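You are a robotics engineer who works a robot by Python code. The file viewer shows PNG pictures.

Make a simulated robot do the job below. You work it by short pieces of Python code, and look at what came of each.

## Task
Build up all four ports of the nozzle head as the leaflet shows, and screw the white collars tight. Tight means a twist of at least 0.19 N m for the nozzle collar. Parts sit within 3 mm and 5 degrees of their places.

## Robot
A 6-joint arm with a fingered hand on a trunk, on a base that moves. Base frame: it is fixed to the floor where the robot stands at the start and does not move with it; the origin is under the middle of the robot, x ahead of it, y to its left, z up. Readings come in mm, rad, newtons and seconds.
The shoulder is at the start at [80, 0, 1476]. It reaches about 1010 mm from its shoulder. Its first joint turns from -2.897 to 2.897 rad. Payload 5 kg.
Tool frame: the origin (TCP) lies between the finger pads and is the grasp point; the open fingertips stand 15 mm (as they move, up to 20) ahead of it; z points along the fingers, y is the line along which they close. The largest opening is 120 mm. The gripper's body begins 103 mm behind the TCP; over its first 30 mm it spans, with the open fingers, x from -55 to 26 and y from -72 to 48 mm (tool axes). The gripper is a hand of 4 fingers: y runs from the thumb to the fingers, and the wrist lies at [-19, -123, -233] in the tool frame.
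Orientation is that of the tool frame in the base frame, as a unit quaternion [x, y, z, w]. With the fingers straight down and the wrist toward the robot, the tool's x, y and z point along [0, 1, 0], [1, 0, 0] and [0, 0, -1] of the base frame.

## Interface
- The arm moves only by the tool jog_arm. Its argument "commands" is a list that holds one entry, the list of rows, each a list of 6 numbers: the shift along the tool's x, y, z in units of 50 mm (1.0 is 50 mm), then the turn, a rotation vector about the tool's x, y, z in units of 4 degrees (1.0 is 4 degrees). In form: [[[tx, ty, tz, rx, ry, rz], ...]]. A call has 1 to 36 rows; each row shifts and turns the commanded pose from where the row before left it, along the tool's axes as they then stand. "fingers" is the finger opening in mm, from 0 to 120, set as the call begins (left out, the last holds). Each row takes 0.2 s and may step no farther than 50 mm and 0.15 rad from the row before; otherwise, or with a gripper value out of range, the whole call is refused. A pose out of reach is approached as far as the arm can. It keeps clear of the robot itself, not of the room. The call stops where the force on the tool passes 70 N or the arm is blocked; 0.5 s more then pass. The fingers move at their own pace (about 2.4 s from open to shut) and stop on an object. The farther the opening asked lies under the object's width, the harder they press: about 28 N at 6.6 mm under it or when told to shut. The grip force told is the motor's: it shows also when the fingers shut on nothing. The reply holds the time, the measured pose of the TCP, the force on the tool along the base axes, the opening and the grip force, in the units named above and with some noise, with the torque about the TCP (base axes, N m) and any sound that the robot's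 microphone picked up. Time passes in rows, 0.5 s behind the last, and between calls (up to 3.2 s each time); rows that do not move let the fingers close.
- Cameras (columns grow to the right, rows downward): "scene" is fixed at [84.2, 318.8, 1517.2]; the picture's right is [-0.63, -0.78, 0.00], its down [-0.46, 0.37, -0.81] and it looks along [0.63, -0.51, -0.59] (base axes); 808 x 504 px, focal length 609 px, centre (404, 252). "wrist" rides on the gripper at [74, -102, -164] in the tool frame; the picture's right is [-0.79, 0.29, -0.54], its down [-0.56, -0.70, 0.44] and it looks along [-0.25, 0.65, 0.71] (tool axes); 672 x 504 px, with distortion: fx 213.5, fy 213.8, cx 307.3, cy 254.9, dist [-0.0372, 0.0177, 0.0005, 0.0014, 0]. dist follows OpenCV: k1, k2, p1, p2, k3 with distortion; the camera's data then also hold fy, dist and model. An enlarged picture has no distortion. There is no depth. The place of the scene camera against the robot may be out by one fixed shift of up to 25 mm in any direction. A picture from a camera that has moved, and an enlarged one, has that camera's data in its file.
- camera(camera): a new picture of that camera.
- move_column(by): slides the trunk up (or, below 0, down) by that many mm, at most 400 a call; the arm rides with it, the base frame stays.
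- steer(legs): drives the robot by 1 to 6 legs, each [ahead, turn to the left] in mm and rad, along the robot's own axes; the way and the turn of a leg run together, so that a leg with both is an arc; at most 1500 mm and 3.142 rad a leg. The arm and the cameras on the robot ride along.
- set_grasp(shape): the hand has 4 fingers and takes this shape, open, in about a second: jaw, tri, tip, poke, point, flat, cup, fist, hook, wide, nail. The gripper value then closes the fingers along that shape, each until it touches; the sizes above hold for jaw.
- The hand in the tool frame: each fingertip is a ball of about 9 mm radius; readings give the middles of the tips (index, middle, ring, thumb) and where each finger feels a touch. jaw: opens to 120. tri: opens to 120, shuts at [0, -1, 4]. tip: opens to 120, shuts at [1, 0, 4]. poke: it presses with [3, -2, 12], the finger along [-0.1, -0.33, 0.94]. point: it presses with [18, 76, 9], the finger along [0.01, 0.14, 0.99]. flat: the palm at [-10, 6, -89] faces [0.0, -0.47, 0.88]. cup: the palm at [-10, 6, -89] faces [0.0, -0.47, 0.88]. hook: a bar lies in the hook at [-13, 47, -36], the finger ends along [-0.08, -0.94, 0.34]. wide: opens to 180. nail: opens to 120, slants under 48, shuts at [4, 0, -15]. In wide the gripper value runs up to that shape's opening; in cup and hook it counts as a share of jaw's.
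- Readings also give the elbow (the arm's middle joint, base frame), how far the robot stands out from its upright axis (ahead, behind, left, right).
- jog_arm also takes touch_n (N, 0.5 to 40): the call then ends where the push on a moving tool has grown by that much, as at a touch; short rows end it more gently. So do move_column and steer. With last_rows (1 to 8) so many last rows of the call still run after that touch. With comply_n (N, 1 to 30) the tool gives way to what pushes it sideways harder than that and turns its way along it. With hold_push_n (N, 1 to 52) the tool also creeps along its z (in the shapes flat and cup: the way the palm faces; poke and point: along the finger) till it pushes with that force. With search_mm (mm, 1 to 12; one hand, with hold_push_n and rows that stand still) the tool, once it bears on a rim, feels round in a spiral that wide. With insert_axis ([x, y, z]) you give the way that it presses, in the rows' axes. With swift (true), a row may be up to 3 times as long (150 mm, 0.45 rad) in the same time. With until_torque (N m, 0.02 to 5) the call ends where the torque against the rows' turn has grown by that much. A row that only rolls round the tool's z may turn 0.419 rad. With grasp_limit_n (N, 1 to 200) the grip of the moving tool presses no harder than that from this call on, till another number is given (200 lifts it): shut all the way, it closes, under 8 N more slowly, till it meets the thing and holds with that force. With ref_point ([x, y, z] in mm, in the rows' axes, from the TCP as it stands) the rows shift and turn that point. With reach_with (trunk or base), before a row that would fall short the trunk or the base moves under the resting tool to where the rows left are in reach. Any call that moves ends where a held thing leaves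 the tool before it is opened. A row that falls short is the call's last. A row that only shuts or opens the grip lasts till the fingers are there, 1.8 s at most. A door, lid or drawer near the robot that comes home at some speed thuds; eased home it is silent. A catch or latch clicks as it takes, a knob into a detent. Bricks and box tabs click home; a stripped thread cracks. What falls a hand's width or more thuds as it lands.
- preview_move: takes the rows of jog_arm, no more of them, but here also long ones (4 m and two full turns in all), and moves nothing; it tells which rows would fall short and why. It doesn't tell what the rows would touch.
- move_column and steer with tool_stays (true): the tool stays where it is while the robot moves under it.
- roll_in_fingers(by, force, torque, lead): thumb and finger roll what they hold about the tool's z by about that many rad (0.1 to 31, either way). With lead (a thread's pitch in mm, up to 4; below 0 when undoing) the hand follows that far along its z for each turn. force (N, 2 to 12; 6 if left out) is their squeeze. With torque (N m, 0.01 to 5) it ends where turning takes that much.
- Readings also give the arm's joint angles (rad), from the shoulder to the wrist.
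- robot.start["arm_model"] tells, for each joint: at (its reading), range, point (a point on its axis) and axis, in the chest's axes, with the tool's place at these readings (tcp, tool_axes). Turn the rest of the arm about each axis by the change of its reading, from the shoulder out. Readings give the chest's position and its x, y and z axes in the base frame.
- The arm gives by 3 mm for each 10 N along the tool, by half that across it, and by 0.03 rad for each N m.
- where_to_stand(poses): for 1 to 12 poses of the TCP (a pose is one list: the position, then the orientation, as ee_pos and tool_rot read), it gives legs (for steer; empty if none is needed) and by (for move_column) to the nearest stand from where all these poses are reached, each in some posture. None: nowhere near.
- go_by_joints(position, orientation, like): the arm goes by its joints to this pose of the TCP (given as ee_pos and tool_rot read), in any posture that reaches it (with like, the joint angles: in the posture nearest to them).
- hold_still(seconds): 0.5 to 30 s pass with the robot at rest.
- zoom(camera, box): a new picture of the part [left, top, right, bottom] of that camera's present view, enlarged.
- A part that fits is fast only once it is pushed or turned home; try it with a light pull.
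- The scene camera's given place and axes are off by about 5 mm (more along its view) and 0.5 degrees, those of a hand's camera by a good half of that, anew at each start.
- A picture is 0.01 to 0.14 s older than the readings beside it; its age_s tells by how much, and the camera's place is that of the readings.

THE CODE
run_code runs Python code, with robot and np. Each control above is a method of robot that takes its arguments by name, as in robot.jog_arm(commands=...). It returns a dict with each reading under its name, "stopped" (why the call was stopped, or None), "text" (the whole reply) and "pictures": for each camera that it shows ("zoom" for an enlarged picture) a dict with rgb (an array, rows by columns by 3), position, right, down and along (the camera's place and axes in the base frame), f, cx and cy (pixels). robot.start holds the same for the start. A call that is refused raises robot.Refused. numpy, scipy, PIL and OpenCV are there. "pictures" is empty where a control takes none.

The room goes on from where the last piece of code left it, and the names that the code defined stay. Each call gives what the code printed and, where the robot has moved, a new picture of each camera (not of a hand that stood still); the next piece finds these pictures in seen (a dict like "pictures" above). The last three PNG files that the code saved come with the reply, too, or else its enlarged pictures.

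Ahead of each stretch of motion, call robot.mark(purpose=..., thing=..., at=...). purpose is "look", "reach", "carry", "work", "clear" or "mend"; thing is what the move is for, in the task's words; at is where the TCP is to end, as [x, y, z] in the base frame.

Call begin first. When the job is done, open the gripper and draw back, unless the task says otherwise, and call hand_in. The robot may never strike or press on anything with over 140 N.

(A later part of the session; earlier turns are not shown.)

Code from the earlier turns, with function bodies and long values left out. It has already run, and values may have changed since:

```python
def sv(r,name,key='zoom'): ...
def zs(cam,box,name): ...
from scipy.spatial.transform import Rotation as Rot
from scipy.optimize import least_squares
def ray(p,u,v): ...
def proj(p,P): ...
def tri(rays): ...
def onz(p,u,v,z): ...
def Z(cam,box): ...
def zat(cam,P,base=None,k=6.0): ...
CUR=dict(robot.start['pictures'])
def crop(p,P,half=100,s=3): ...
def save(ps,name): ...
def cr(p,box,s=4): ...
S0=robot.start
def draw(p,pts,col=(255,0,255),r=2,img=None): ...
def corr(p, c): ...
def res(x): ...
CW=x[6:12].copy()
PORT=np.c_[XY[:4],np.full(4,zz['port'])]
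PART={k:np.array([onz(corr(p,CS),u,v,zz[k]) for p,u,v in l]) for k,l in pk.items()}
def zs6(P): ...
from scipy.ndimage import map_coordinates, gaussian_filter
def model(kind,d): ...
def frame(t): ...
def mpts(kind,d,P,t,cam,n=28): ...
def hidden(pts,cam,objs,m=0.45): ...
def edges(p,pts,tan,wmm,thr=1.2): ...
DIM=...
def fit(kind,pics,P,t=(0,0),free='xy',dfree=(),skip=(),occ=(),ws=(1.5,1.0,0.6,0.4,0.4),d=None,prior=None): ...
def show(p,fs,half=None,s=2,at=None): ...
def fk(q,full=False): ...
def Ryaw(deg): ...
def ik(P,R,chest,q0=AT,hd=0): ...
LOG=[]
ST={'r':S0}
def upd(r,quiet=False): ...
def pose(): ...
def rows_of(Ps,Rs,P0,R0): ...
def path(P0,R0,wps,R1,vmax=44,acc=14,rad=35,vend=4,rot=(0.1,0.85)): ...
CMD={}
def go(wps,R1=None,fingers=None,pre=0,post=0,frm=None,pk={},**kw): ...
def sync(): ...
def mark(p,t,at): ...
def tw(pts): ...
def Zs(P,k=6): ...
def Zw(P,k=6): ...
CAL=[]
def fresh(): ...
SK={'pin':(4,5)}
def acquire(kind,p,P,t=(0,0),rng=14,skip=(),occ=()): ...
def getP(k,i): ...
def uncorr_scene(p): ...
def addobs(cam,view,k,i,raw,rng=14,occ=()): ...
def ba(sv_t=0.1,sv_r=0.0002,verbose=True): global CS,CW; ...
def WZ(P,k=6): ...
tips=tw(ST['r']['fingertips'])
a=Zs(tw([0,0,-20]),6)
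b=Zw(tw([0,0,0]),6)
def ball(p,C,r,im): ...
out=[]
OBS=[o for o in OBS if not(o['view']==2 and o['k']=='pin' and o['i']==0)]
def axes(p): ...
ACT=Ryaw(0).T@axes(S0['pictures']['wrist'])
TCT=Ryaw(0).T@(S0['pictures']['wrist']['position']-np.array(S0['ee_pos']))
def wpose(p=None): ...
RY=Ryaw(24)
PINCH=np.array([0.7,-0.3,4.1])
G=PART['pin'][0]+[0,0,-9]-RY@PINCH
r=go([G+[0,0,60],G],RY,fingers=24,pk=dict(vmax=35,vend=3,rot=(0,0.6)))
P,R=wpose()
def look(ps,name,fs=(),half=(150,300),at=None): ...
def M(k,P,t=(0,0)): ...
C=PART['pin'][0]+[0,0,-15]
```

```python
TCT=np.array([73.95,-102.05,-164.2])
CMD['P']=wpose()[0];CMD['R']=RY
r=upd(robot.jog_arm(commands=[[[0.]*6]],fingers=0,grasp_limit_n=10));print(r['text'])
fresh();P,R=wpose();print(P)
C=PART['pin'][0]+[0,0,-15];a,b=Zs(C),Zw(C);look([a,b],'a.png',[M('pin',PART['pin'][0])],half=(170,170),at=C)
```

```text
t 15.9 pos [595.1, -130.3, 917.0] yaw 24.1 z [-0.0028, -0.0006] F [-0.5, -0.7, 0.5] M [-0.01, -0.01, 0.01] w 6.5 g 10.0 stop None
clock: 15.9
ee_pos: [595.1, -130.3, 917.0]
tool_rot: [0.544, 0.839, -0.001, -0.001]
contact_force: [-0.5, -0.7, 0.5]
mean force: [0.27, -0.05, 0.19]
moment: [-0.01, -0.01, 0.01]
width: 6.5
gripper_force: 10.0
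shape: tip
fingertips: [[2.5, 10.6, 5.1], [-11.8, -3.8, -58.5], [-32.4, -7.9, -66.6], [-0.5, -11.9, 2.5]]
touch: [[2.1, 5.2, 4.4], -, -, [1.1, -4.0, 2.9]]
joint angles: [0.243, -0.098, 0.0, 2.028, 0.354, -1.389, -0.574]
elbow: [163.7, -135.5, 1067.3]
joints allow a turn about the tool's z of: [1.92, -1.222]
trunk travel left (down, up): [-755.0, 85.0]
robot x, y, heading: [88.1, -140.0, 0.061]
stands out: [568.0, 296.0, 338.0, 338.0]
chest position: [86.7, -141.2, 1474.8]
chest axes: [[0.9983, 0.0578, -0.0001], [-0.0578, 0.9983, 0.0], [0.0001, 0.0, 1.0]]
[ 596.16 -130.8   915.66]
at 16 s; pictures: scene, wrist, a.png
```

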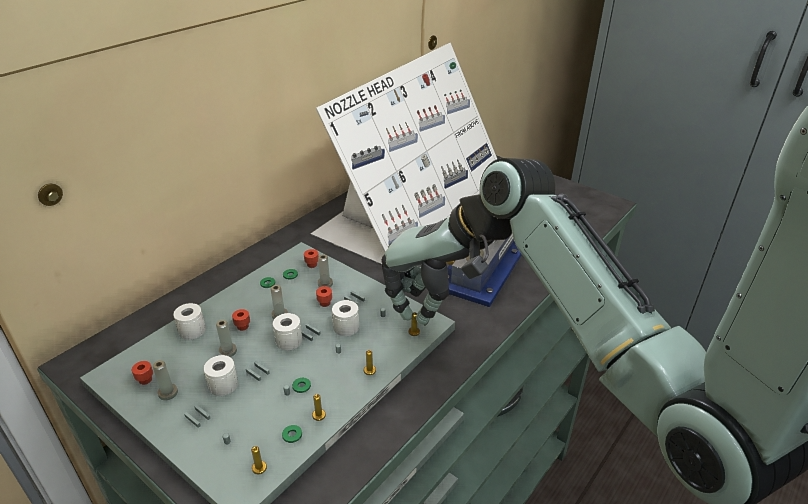

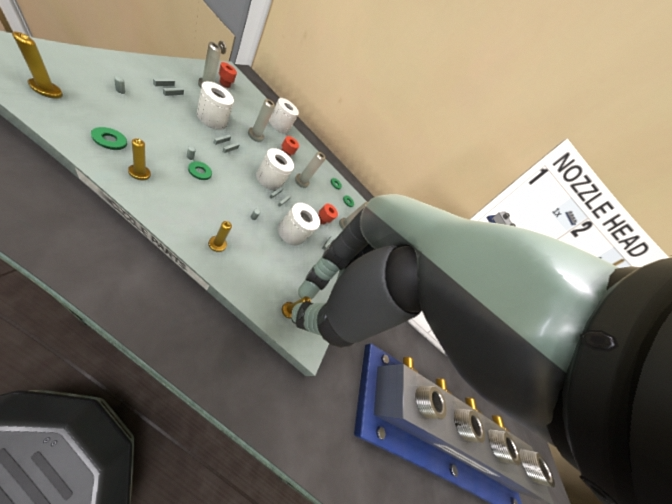

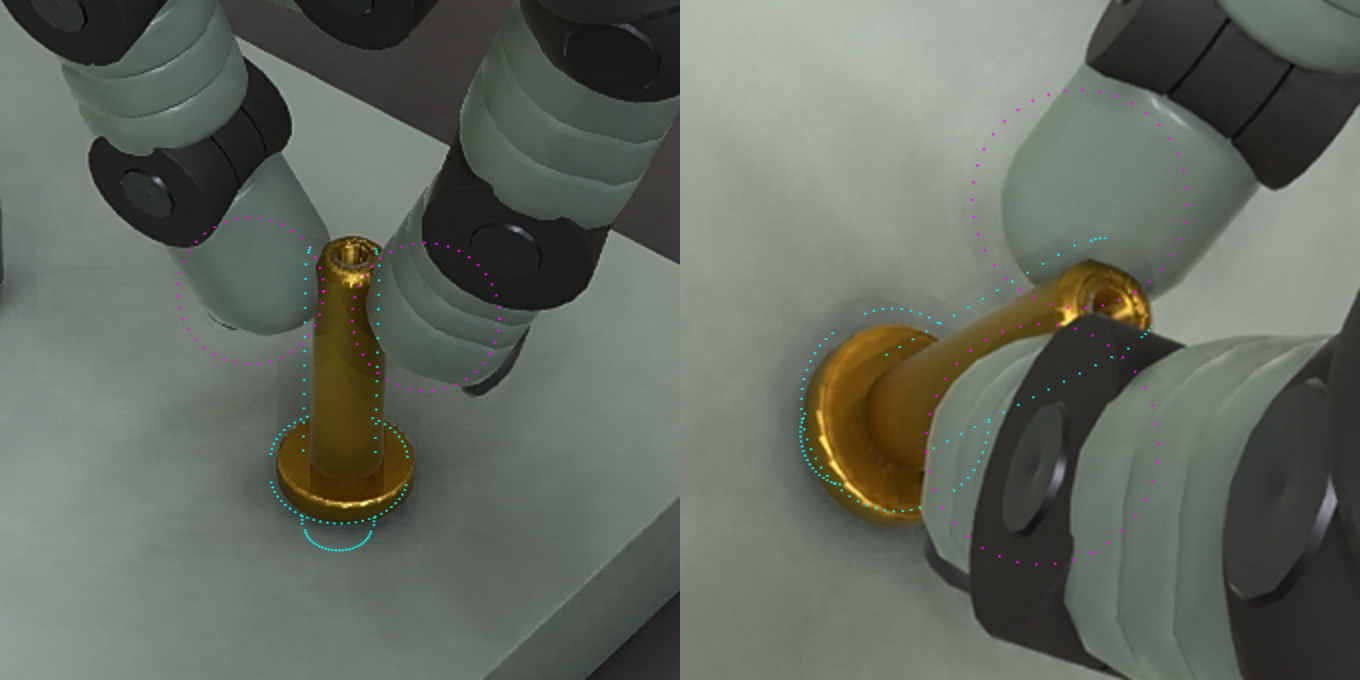

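```python
CMD['P']=np.array([596.27,-131.12,915.99])
HT=np.array([0.2,-2.4,-5.3])   # pin top in the tool frame (estimate)
H=PORT[0]+[0,0,47+6]-RY@HT
mark('carry','brass pin',H)
P0=CMD['P'].copy()
r=go([P0+[0,0,75],H+[0,0,12],H],RY,post=2,pk=dict(acc=9,vmax=40,rad=[45,40],vend=3))
fresh();P,R=wpose();print(P,P-CMD['P'],r['fingertips'],r.get('touch'))
C=PORT[0]+[0,0,22];a,b=Zs(C),Zw(C);look([a,b],'a.png',[M('pin',P+R@HT),M('port',PORT[0])],half=(170,330),at=C)
```

```text
t 19.1 pos [644.1, -296.6, 977.8] yaw 24.1 z [-0.0039, -0.0023] F [-0.4, 0.6, -0.2] M [0.0, 0.0, 0.02] w 5.1 g 9.9 stop None
   rows 14 meas-cmd [ 0.63  1.62 -0.3 ] [-0.13  0.22  0.08]
[ 643.61 -296.67  976.58] [ 0.14  1.55 -1.51] [[2.5, 10.6, 5.1], [-11.4, -3.5, -68.7], [-33.5, -5.4, -78.0], [-0.5, -11.9, 2.5]] [[1.6, 4.1, 4.5], None, None, [1.2, -3.8, 2.7]]
at 19 s; pictures: scene, wrist, a.png
```

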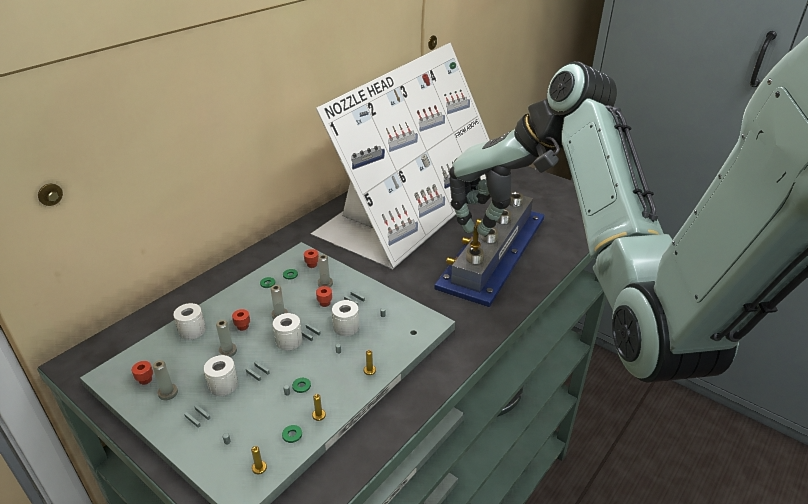

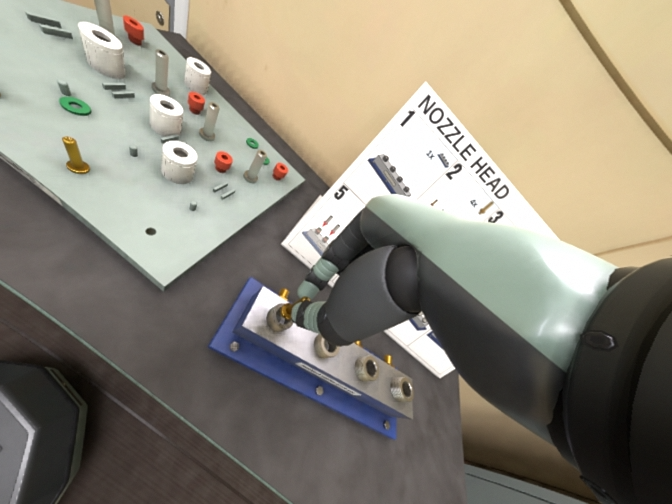

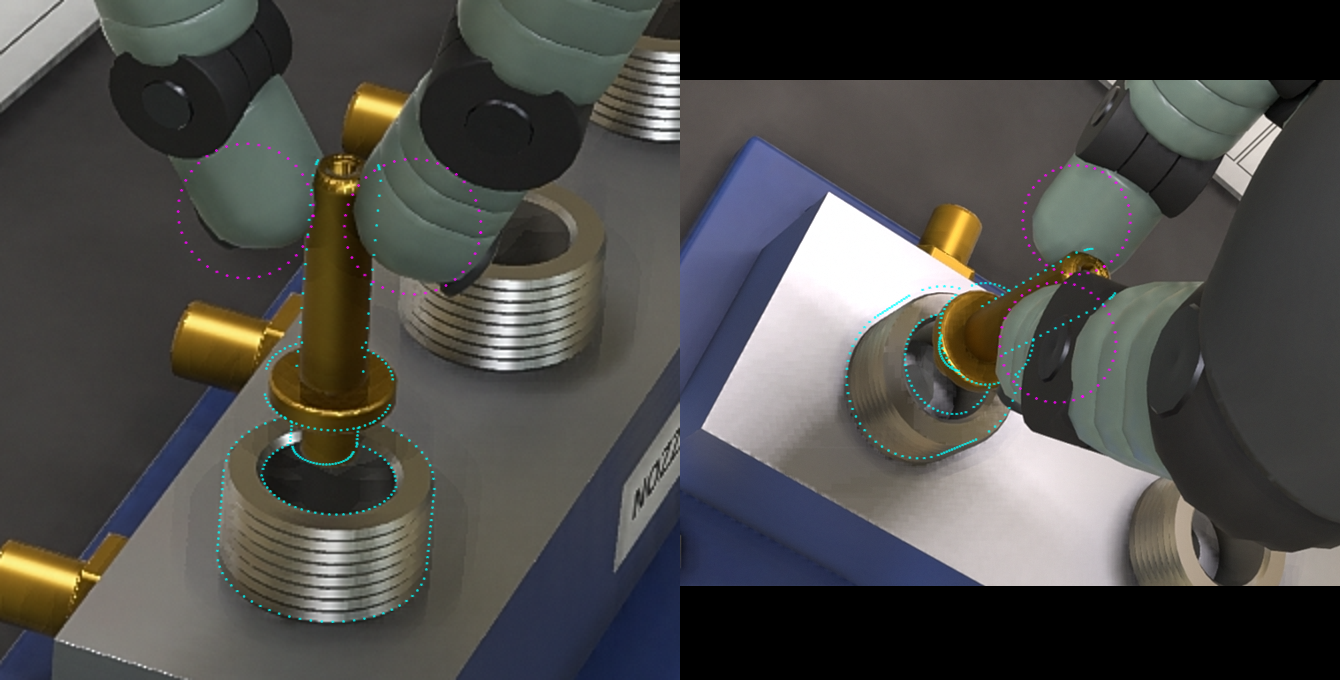

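```python
FO=np.array([-1.3,-1.5,-1.0])  # where the visible fingers lie against their readings
def fing():
    P,R=wpose();ft=np.array(ST['r']['fingertips'])+FO;W=lambda v:P+R@v
    return [('caps',9.3,W(ft[0]),W(ft[0]+[0,9,-22])),('caps',9.8,W(ft[3]),W(ft[3]+[0,-4,-10])),('caps',12.5,W(ft[3]+[0,-7,-17]),W(ft[3]+[3,-22,-55])),('caps',24,W(ft[3]+[3,-26,-72]),W(ft[3]+[3,-30,-110]))]
def oc(k,P,t=(0,0)): return (k,DIM[k],np.array(P,float),np.array(t,float))
def shifted(p,d):
    q=dict(p);q['position']=p['position']+d;return q
def wfix(refs,occ=()):
    # translation of the wrist camera from things that stand still
    A=np.eye(3)*0.02;b=np.zeros(3)
    for k,Pk in refs:
        p=Zw(Pk+[0,0,-8]);oo=list(occ)+fing()
        f=fit(k,[p],acquire(k,p,Pk,rng=3.5,skip=SK.get(k,()),occ=oo),free='xyz',skip=SK.get(k,()),occ=oo,ws=(0.8,0.5,0.4))
        v=Pk-p['position'];v/=np.linalg.norm(v);Mx=(np.eye(3)-np.outer(v,v))*f['n']*f['good']/100
        e=Pk-f['P'];A+=Mx;b+=Mx@e;print('  ref',k,e-v*(v@e),f['n'],round(f['good'],2))
    return np.linalg.solve(A,b)
P,R=wpose();pin=oc('pin',P+R@HT)
dw=wfix([('port',PORT[i]) for i in(0,2,3)]+[('white',PART['white'][0]),('red',PART['red'][1]),('pin',PART['pin'][1])],[pin]);print('dw',dw)
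DIM['pin'][4]=3.7
b2=shifted(b,dw)
f=fit('pin',[a,b2],P+R@HT+dw,free='xyzab',dfree=(4,5),occ=fing(),ws=(1.2,0.8,0.5,0.4,0.4));print(f['P'],np.degrees(f['t']),f['d'],f['med'],f['n'],f['good'])
Rf=frame(f['t']);print('flange-port',f['P']+Rf@[0,0,-37]-PORT[0],'stub',f['P']+Rf@[0,0,-47]-PORT[0])
look([a,b2],'a.png',[f,M('port',PORT[0])],half=(120,170),at=C)
print({k:v for k,v in a.items() if k not in('rgb','sm')})
```

```text
ref port [0.66 0.82 0.27] 104 0.88
  ref port [0.73 0.38 0.34] 139 0.85
  ref port [0.63 0.26 0.34] 136 0.86
  ref white [0.41 0.91 1.16] 138 0.87
  ref red [0.44 0.82 1.14] 179 0.99
  ref pin [0.49 0.99 1.19] 79 0.78
dw [0.3  0.86 1.07]
[ 639.49 -295.7   982.1 ] [-2.76 -4.05] [ 4.49  8.76 34.46  3.49  4.35  7.64] 0.15663015611829378 136 0.6029411764705882
flange-port [ 0.91  1.54 14.83] stub [1.62 1.06 4.87]
{'position': array([  83.01,  301.87, 1516.26]), 'right': array([-0.63, -0.78,  0.  ]), 'down': array([-0.46,  0.36, -0.81]), 'along': array([ 0.63, -0.51, -0.59]), 'f': 3653.3, 'cx': -27.6, 'cy': 321.0, 'age_s': 0.024}
at 19 s; pictures: a.png
```

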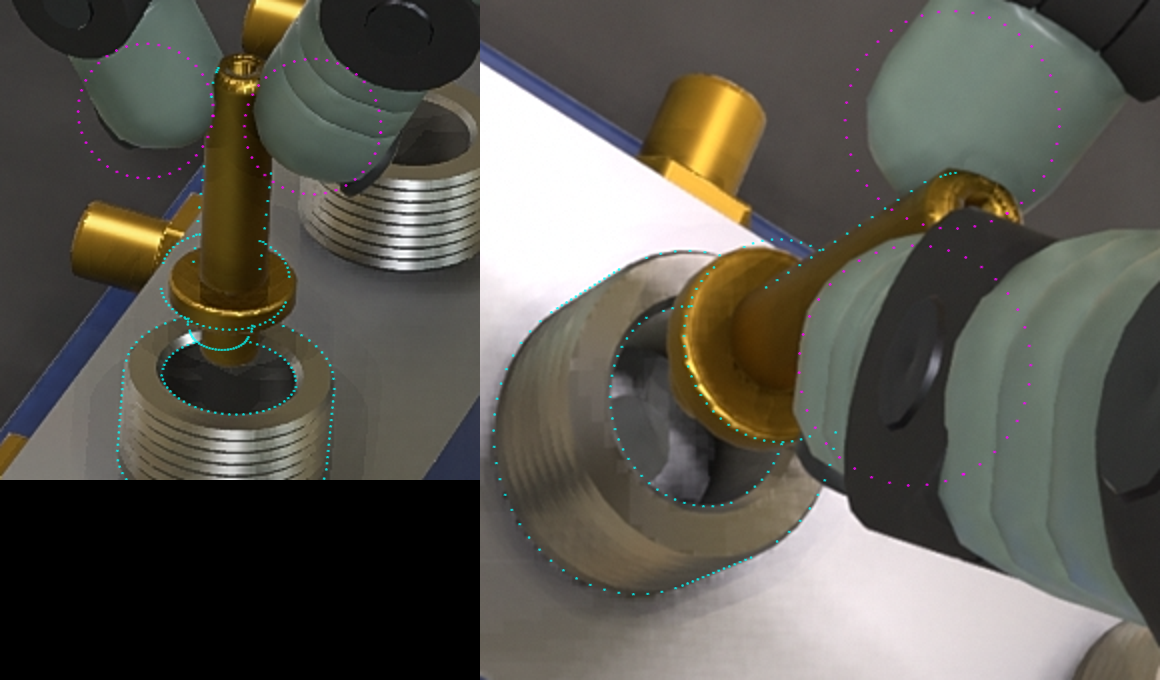

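```python
r=upd(robot.hold_still(seconds=1.0));fresh();P,R=wpose();print(P,P-CMD['P'],np.degrees(Rot.from_matrix(R@RY.T).as_rotvec()),r['joint angles'],LOG[-2]['joint angles'])
pin=oc('pin',P+R@HT)
dw=wfix([('port',PORT[i]) for i in(0,2,3)]+[('white',PART['white'][0]),('red',PART['red'][1]),('pin',PART['pin'][1])],[pin]);print('dw',dw)
a,b=Zs(C),shifted(Zw(C),dw)
save([crop(a,C,120,3),crop(b,C,120,3)],'a.png')
```

```text
t 20.1 pos [644.9, -297.0, 978.1] yaw 24.1 z [-0.0028, -0.0006] F [0.2, 0.0, -0.4] M [0.02, -0.02, 0.03] w 5.1 g 10.0 stop None
[ 645.87 -297.53  977.86] [ 2.4   0.69 -0.24] [-0.15  0.    0.16] [0.606, 0.202, 0.0, 1.862, 0.518, -1.651, -0.817] [0.604, 0.201, 0.0, 1.862, 0.518, -1.649, -0.815]
  ref port [-1.11  0.84 -0.73] 108 0.71
  ref port [-0.91  0.23 -0.91] 139 0.85
  ref port [-1.    0.06 -1.01] 138 0.86
  ref white [-1.59  1.5   0.42] 135 0.86
  ref red [-1.38  1.55  0.14] 178 0.99
  ref pin [-1.86  1.21  0.89] 79 0.91
dw [-1.88  1.21  0.5 ]
at 20 s; pictures: scene, wrist, a.png
```

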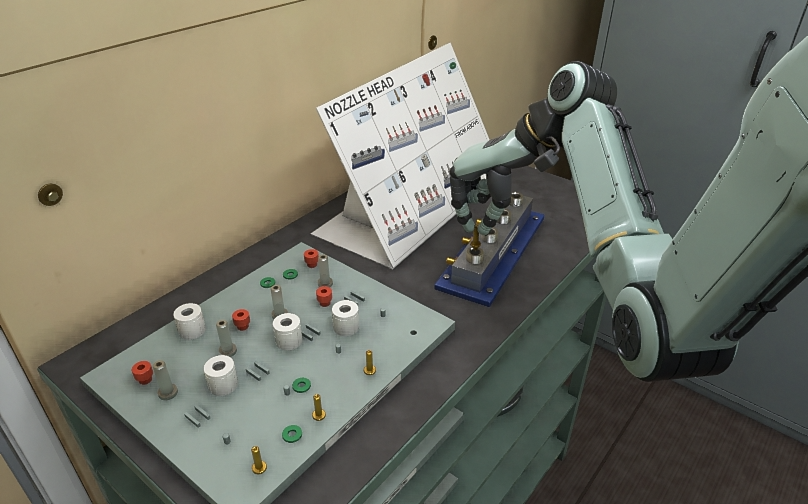

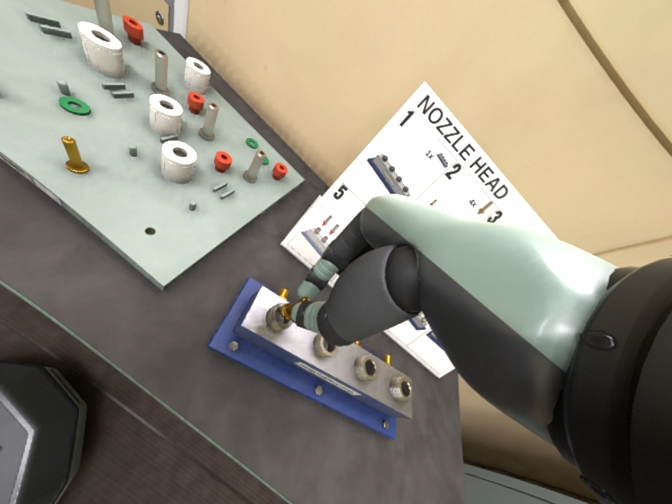

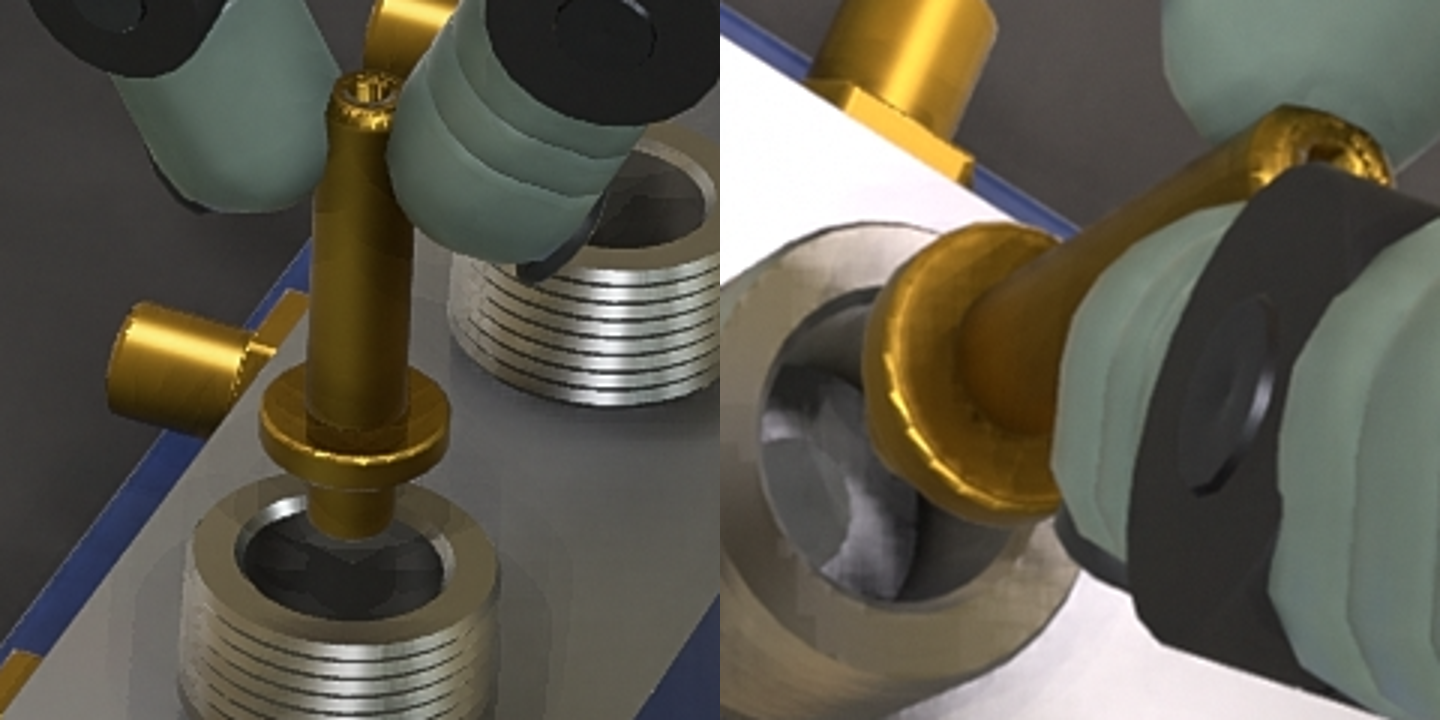

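```python
P,R=wpose()
for k,i in [('port',0),('port',2),('port',3),('pin',1),('green',2),('white',0),('white',1),('red',0),('red',1),('red',2),('noz',0),('noz',1)]:
    f,p=addobs('w',4,k,i,WZ(getP(k,i)+[0,0,-12]),rng=4,occ=fing()+[oc('pin',P+R@HT)])
ba(sv_t=1.0,sv_r=0.002)
_edges=edges;MODE={'m':None}
def chroma(rgb,kind):
    r,g,b=[rgb[...,i].astype(float) for i in range(3)]
    return {'pin':(r-b)/(r+b+15),'red':(r-g)/(r+g+15),'green':(g-r)/(g+r+15)}[kind]*100
def edges(p,pts,tan,wmm,thr=1.2):
    k=MODE['m']
    if k in('pin','red','green') and wmm>0.36:
        if 'ch'+k not in p:p['ch'+k]=np.dstack([gaussian_filter(chroma(p['rgb'],k),1.2)]*3)/1.7
        q=dict(p);q['sm']=p['ch'+k];return _edges(q,pts,tan,wmm,thr=3.5)
    return _edges(p,pts,tan,wmm,thr)
def wloc(refs,occ=(),verbose=False):
    # pose correction (6) of the wrist camera from things that stand still
    obs=[];oo=list(occ)+fing();base=corr(CUR['wrist'],CW)
    for k,Pk in refs:
        u,v=proj(base,Pk)
        if not(15<u<657 and 15<v<490) or (Pk-base['position'])@base['along']<60:continue
        pts=mpts(k,DIM[k],Pk,(0,0),base['position'])[0]
        if hidden(pts,base['position'],oo).mean()>0.6:continue
        p=Zw(Pk+[0,0,-8])
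        try:f=fit(k,[p],acquire(k,p,Pk,rng=4,skip=SK.get(k,()),occ=oo),free='xyz',skip=SK.get(k,()),occ=oo,ws=(0.8,0.5,0.4))
        except Exception as ex:continue
        if f['good']>0.6 and f['n']>40:obs.append((k,Pk,f['obs'][0]))
    def rs(c):
        r=[]
        for k,Pk,(p,e,nr,ok,scl) in obs:
            q=corr(p,c);r.append((((proj(q,mpts(k,DIM[k],Pk,(0,0),q['position'])[0])-e)*nr).sum(1)/scl)[ok])
        return np.r_[np.concatenate(r),c[:3]/1.0*0.15,c[3:]/0.0015*0.15]
    c=np.zeros(6)
    for fs in(3,0.5,0.15):s=least_squares(rs,c,loss='cauchy',f_scale=fs,x_scale=[1,1,1,.003,.003,.003]);c=s.x
    q=corr(base,c);print('  wloc n',len(obs),'shift',q['position']-base['position'],'rot',np.degrees(c[3:]),'med %.3f'%np.median(abs(s.fun)))
    return c,q['position']-base['position'],axes(q)@axes(base).T
def tpose(loc):
    # the tool's pose in my model of the room
    P,R=wpose();c,dw,dR=loc;cam=P+R@TCT+dw;R=dR@R;return cam-R@TCT,R
LEFT={k:[0,1,2,3] for k in PART};LEFT['pin'].remove(0)
def refs(): return [('port',PORT[i]) for i in range(4)]+[(k,PART[k][i]) for k in('white','red','noz','pin') for i in LEFT[k] if PART[k][i][1]<60]
loc=wloc(refs(),[oc('pin',P+R@HT)]);Pt,Rt=tpose(loc);print('tool',Pt,Pt-CMD['P'])
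a,b=Zs(C),corr(Zw(C),loc[0])
MODE['m']='pin'
f=fit('pin',[a,b],Pt+Rt@HT,free='xyzab',dfree=(4,5),occ=fing(),ws=(2,1.2,0.8,0.5,0.35,0.3));MODE['m']=None
print(f['P'],np.degrees(f['t']),f['d'],f['med'],f['n'],f['good'])
Rf=frame(f['t']);print('flange-port',f['P']+Rf@[0,0,-37]-PORT[0],'stub',f['P']+Rf@[0,0,-47]-PORT[0],'in tool',Rt.T@(f['P']-Pt))
look([a,b],'a.png',[f,M('port',PORT[0])],half=(150,170),at=C)
```

```text
pin [ 4.5   8.77 34.54  3.51  3.7   9.  ] [ 595.85 -128.85  920.53] sd [3.08 2.52 2.49]
red [12.33  5.05 14.01  8.63 25.26] [833.59 -98.21 907.83] sd [3.08 2.94 2.89]
green [12.56  5.09  3.48] [832.83 -55.01 885.8 ] sd [3.1  2.95 2.9 ]
noz [ 7.91  3.84 49.92 12.41  5.8 ] [775.84 -87.91 938.02] sd [3.06 2.83 2.79]
white [19.42  8.58 37.07 19.34] [667.76 -56.14 919.71] sd [3.08 2.65 2.61]
port [14.43  9.12 14.73] [ 642.91 -297.88  929.74] sd [3.07 2.62 2.59]
CS [12.96 -4.77  7.19] [ 0.25  0.11 -0.18] CW [-0.24 -1.28  0.58] [ 0.08 -0.12  0.09] sd [2.48 2.43 2.66] [0.09 0.08 0.11]
med [0.05 0.03 0.03 0.03 0.05 0.03 0.06 0.04 0.05 0.06 0.05 0.04 0.03 0.05 0.04 0.06 0.07 0.05 0.04 0.06 0.04 0.05 0.07 0.08 0.09 0.11 0.1  0.09 0.06 0.07 0.04
 0.06 0.05 0.06 0.08 0.09 0.08 0.08 0.05 0.06 0.08 0.05 0.05 0.06 0.11 0.04 0.09 0.06 0.07 0.07 0.06 0.06 0.08 0.04 0.05 0.05 0.03 0.06 0.07 0.06 0.05 0.06
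 0.04 0.06 0.07 0.08 0.07 0.03 0.05 0.05 0.05 0.07 0.05 0.09 0.09 0.04 0.03 0.06 0.04 0.06 0.06 0.05 0.06 0.06 0.1  0.05 0.05 0.04 0.05 0.05]
{0: array([ 0.15,  0.06,  0.27,  0.03,  0.03, -0.02]), 1: array([ 0.1 , -0.04, -0.17,  0.01,  0.02, -0.01]), 2: array([ 0.39, -0.33,  0.39, -0.  , -0.02,  0.05]), 3: array([-0.13,  0.3 ,  0.44, -0.03,  0.03, -0.07]), 4: array([-0.54, -0.13, -0.86,  0.  , -0.09,  0.06])}
  wloc n 11 shift [-1.    0.26  0.27] rot [ 0.04 -0.07  0.06] med 0.060
tool [ 644.76 -296.99  978.01] [ 1.29  1.24 -0.09]
[ 643.37 -295.82  982.64] [-0.98  2.64] [ 4.5   8.77 34.54  3.51  3.79  9.08] 0.08005623330155238 181 0.850828729281768
flange-port [-1.25  1.43 15.95] stub [-1.71  1.26  5.96] in tool [ 1.63 -0.8  -4.63]
at 20 s; pictures: a.png
```

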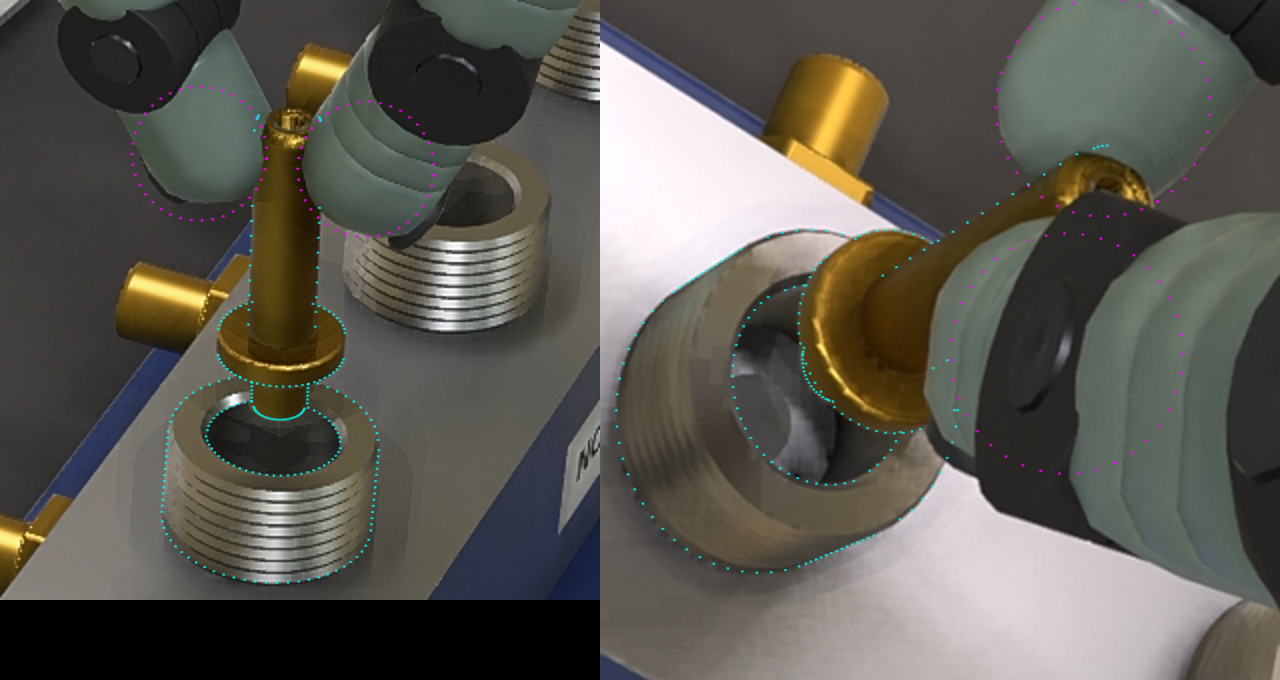

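```python
DIM['pin'][4:]=[3.8,9.05]
def big(ps,fs,at,half=(110,130),name='a.png',s=(3,3)):
    out=[]
    for p,h,s_ in zip(ps,half,s):
        q=crop(p,at,h,s_);im=q['rgb'].copy()
        for f in fs:
            pts,tan,ids=mpts(f['kind'],f['d'],f['P'],f['t'],p['position'])
            ok=~hidden(pts,p['position'],[(g['kind'],g['d'],g['P'],g['t']) for g in fs]+f.get('occ',[]))&~np.isin(ids,f.get('skip',()))
            if ok.any():draw(q,pts[ok],r=0.6,img=im,col=(0,255,255))
        out.append(im)
    if name:save(out,name)
    return out
MODE['m']='pin'
for fr in('xyz','xyzab'):
  for pp in([a,b],):
    f=fit('pin',pp,f['P'] if fr=='xyzab' else PORT[0]+[-1.2,1.4,53],free=fr,occ=fing(),ws=(1.2,0.8,0.5,0.35,0.3))
    Rf=frame(f['t']);print(fr,np.degrees(f['t']),f['med'],f['n'],f['good'],'flange-port',f['P']+Rf@[0,0,-37]-PORT[0],'stub',f['P']+Rf@[0,0,-47]-PORT[0])
    big([a,b],[f,M('port',PORT[0])],PORT[0]+[0,0,27],name='a.png' if fr=='xyz' else 'b.png')
MODE['m']=None
```

```text
xyz [0. 0.] 0.1410890152164036 174 0.6206896551724138 flange-port [-1.74  1.77 16.23] stub [-1.74  1.77  6.23]
xyzab [-0.97  2.62] 0.08209281342744293 181 0.856353591160221 flange-port [-1.24  1.43 15.94] stub [-1.7   1.27  5.95]
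at 20 s; pictures: a.png, b.png
```

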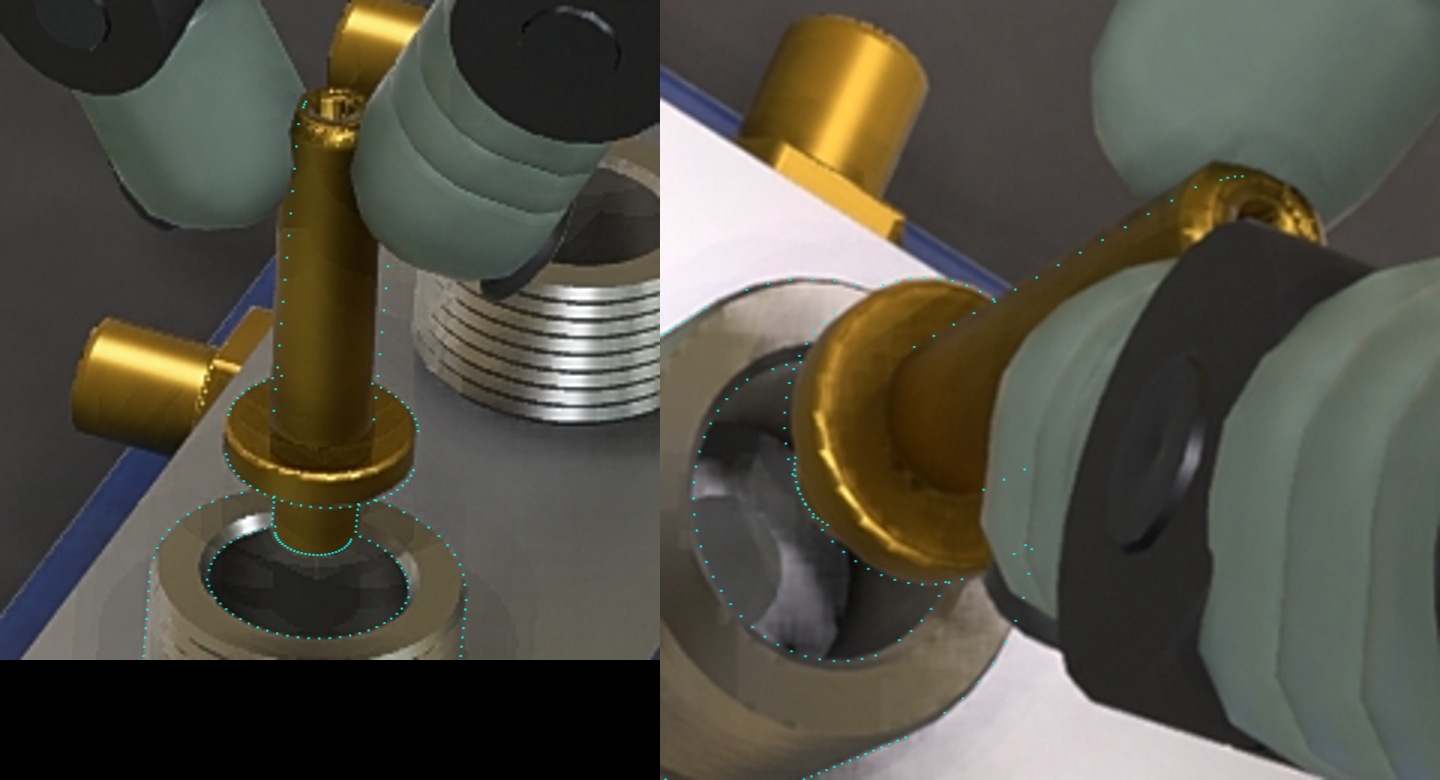

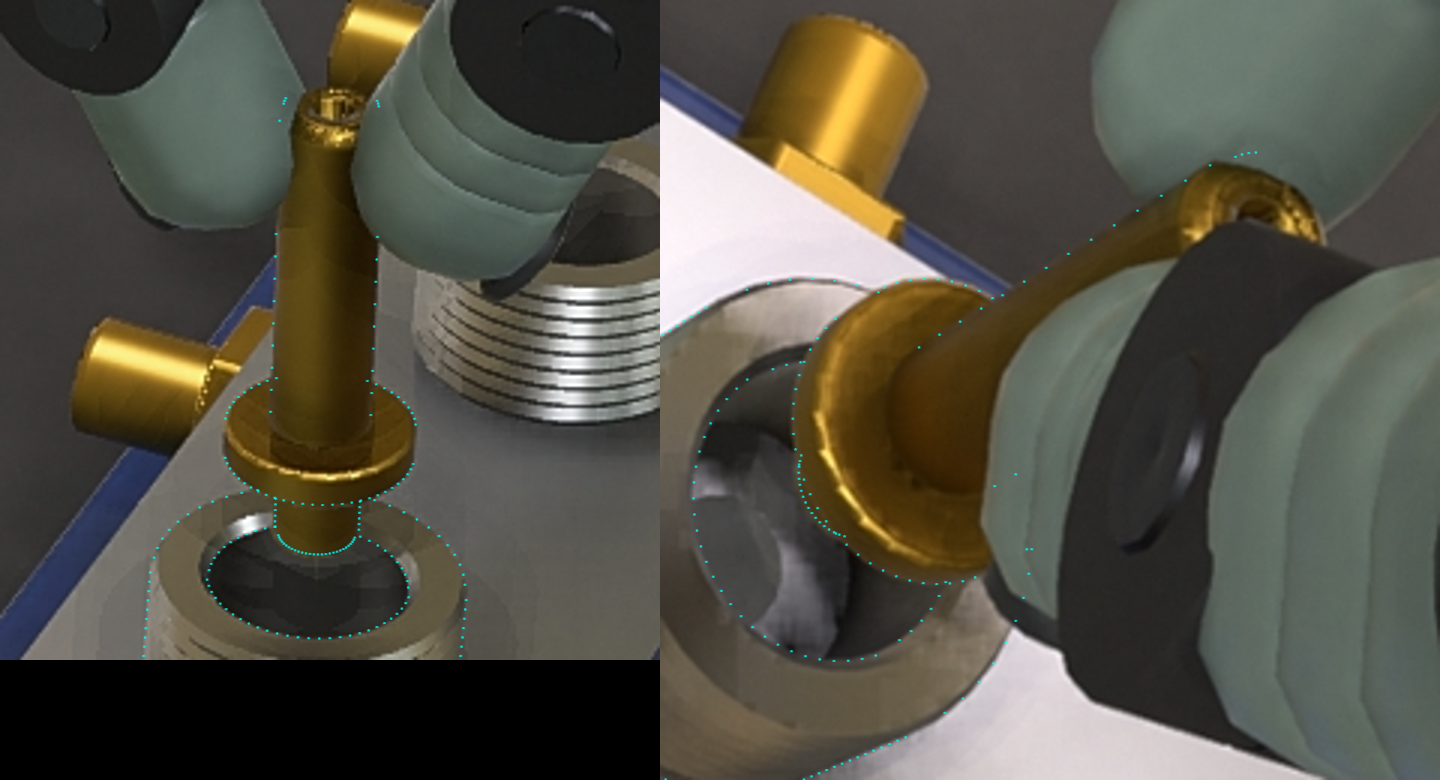

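```python
def aim(f,top,right=True):
    dR=frame(f['t']).T if right else np.eye(3)
    return np.array(top)+dR@(CMD['P']-f['P']),dR@CMD['R']
STK={i:[] for i in range(4)}   # what stands on each port
def meas(kind,top,i,t=(0,0),rng=3.5,name='a.png',at=None,half=(110,130),s=(3,3),free='xyzab',skip=()):
    fresh();oo=[oc('port',PORT[i])]+[oc(*e) for e in STK[i]]
    rf=[r_ for r_ in refs() if not(r_[0]=='port' and any(len(STK[j])>=5 and np.allclose(r_[1],PORT[j]) for j in range(4)))]
    loc=wloc(rf,[oc(kind,top,t)]+[oc(*e) for j in range(4) for e in STK[j]]);Pt,Rt=tpose(loc)
    L=-min(a_[2] for a_ in model(kind,DIM[kind])[0]);C=np.array(top)+[0,0,-L/2-3] if at is None else at
    a,b=Zs(C),corr(Zw(C),loc[0]);oo=oo+fing();MODE['m']=kind
    try:
        best=None
        cands=[np.array(top,float)]
        p1,p2=acquire(kind,a,top,t,rng=rng,occ=oo,skip=skip),acquire(kind,b,top,t,rng=rng,occ=oo,skip=skip)
        cands+=[tri([ray(a,*proj(a,p1)),ray(b,*proj(b,p2))])[0],p1,p2]
        for c in cands:
            f=fit(kind,[a,b],c,t,free=free,occ=oo,skip=skip,ws=(1.6,1.2,0.8,0.5,0.35,0.3))
            if best is None or f['n']*f['good']>best['n']*best['good']:best=f
    finally:MODE['m']=None
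    f=best;Rf=frame(f['t']);f['Pt'],f['Rt'],f['pics']=Pt,Rt,(a,b)
    print(kind,'top-port',f['P']-PORT[i],'bottom-port',f['P']+Rf@[0,0,-L]-PORT[i],'tilt',np.degrees(f['t']),'n',f['n'],'good %.2f'%f['good'],'| in tool',Rt.T@(f['P']-Pt),'tool-cmd',Pt-CMD['P'])
    big([a,b],[f,M('port',PORT[i])]+[M(*e) for e in STK[i]],C,half=half,name=name,s=s)
    return f
top=PORT[0]+[0,0,38.05+2.5]
Pn,Rn=aim(f,top)
r=go([Pn],Rn,post=1,pk=dict(acc=4,vmax=6,vend=2,rot=(0,0.7)))
f=meas('pin',top,0)
```

```text
t 21.5 pos [644.5, -300.3, 965.6] yaw 23.7 z [0.0414, 0.0159] F [0.2, -0.6, -0.9] M [-0.02, 0.01, -0.03] w 3.0 g 9.8 stop None
   rows 5 meas-cmd [ 1.28 -0.09 -0.13] [-0.04  0.25 -0.33]
  wloc n 11 shift [ 0.71 -0.37  1.2 ] rot [-0.02 -0.1   0.11] med 0.052
pin top-port [-0.42 -0.23 40.49] bottom-port [ 0.27 -0.16 -6.6 ] tilt [ 0.08 -0.84] n 151 good 0.74 | in tool [ 1.9  -0.7  -4.06] tool-cmd [0.84 0.71 0.48]
at 21 s; pictures: scene, wrist, a.png
```

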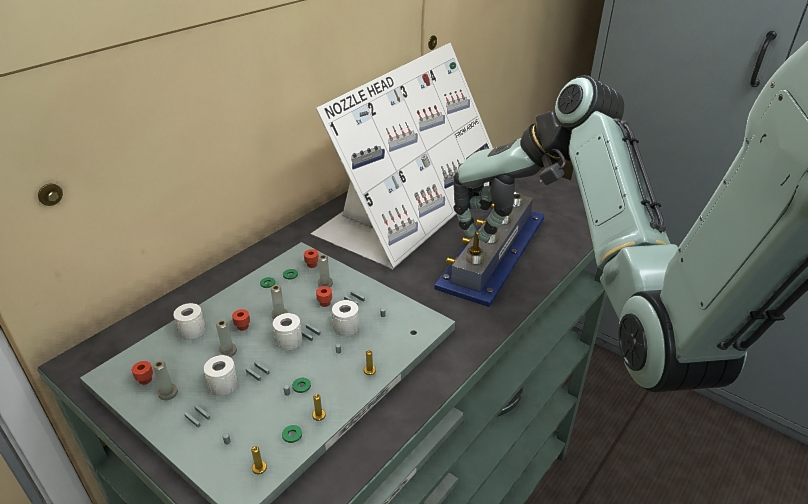

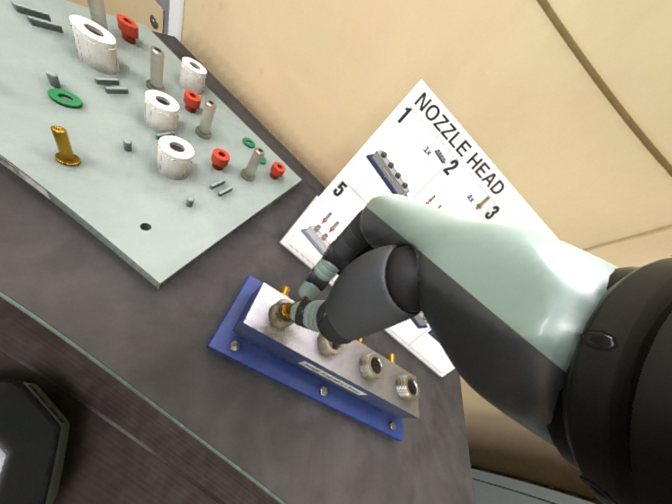

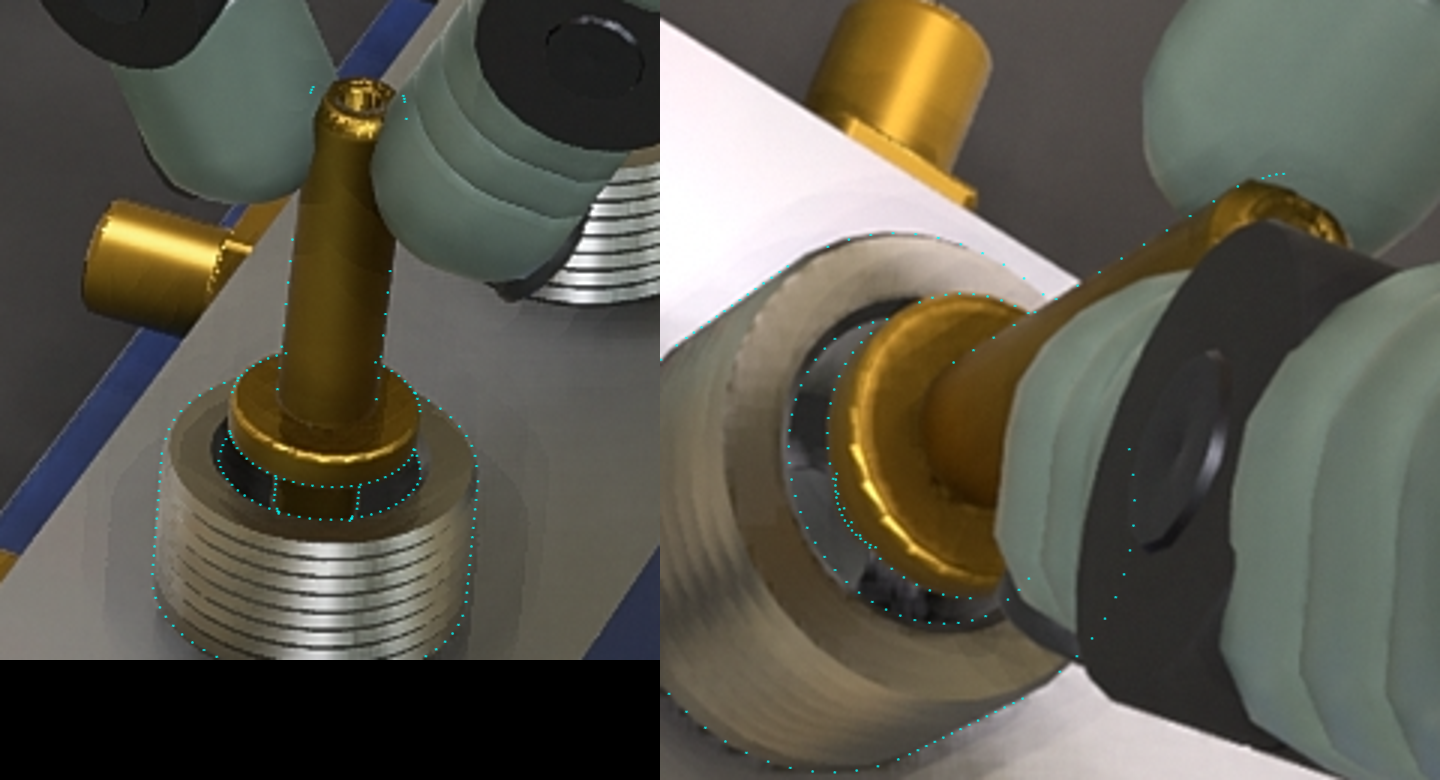

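```python
def down(dz,touch,step=2.5,lat=(0,0),**kw):
    n=int(np.ceil(dz/step));P0,R0=CMD['P'],CMD['R'];lat=np.r_[lat,0.]
    Ps=[P0+lat*min(1,(j+1)/1)+[0,0,-dz*(j+1)/n] for j in range(n)]
    r=upd(robot.jog_arm(commands=[rows_of(Ps,[R0]*n,P0,R0)],touch_n=touch,**kw));CMD['P']=Ps[-1]
    print('   went',pose()[0]-P0,r['fingertips'][0],r['fingertips'][3],r.get('touch'))
    for l in r['text'].split('\n'):
        if any(w in l for w in('sound','heard','click','thud','crack','left')) and 'trunk' not in l:print('   !',l)
    return r
z0=CMD['P'].copy()
r=down(19,4);print(r['text'])
f=meas('pin',PORT[0]+[0,0,40.5+pose()[0][2]-z0[2]],0,at=PORT[0]+[0,0,10],skip=(2,3,4,5))
```

```text
t 23.6 pos [643.2, -300.8, 947.8] yaw 23.7 z [0.0414, 0.0159] F [0.8, 0.3, 2.4] M [-0.01, 0.04, -0.03] w 4.2 g 9.7 stop None
   went [ -0.02  -0.59 -17.93] [1.7, 11.6, 5.5] [1.3, -11.1, 3.1] [[2.7, 5.3, 5.3], None, None, [1.3, -4.4, 3.1]]
clock: 23.6
ee_pos: [643.2, -300.8, 947.8]
tool_rot: [0.547, 0.837, 0.018, 0.013]
contact_force: [0.8, 0.3, 2.4]
moment: [-0.01, 0.04, -0.03]
width: 4.2
gripper_force: 9.7
shape: tip
fingertips: [[1.7, 11.6, 5.5], [-11.4, -3.5, -68.7], [-33.5, -5.4, -78.0], [1.3, -11.1, 3.1]]
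touch: [[2.7, 5.3, 5.3], -, -, [1.3, -4.4, 3.1]]
joint angles: [0.632, 0.159, 0.0, 1.808, 0.56, -1.543, -0.881]
elbow: [252.8, -191.3, 1083.5]
joints allow a turn about the tool's z of: [2.269, -1.047]
trunk travel left (down, up): [-755.0, 85.0]
robot x, y, heading: [88.1, -140.0, 0.061]
stands out: [601.0, 296.0, 338.0, 338.0]
chest position: [86.5, -141.2, 1474.9]
chest axes: [[0.9983, 0.0578, 0.0], [-0.0578, 0.9983, 0.0], [0.0, 0.0, 1.0]]
  wloc n 10 shift [ 0.55  0.28 -0.36] rot [-0.08  0.05 -0.07] med 0.051
pin top-port [-2.53  0.1  23.14] bottom-port [  5.39  -4.99 -23.  ] tilt [-6.24 -9.71] n 38 good 0.82 | in tool [ 3.37 -2.14 -5.09] tool-cmd [0.68 0.29 1.18]
at 24 s; pictures: scene, wrist, a.png
```

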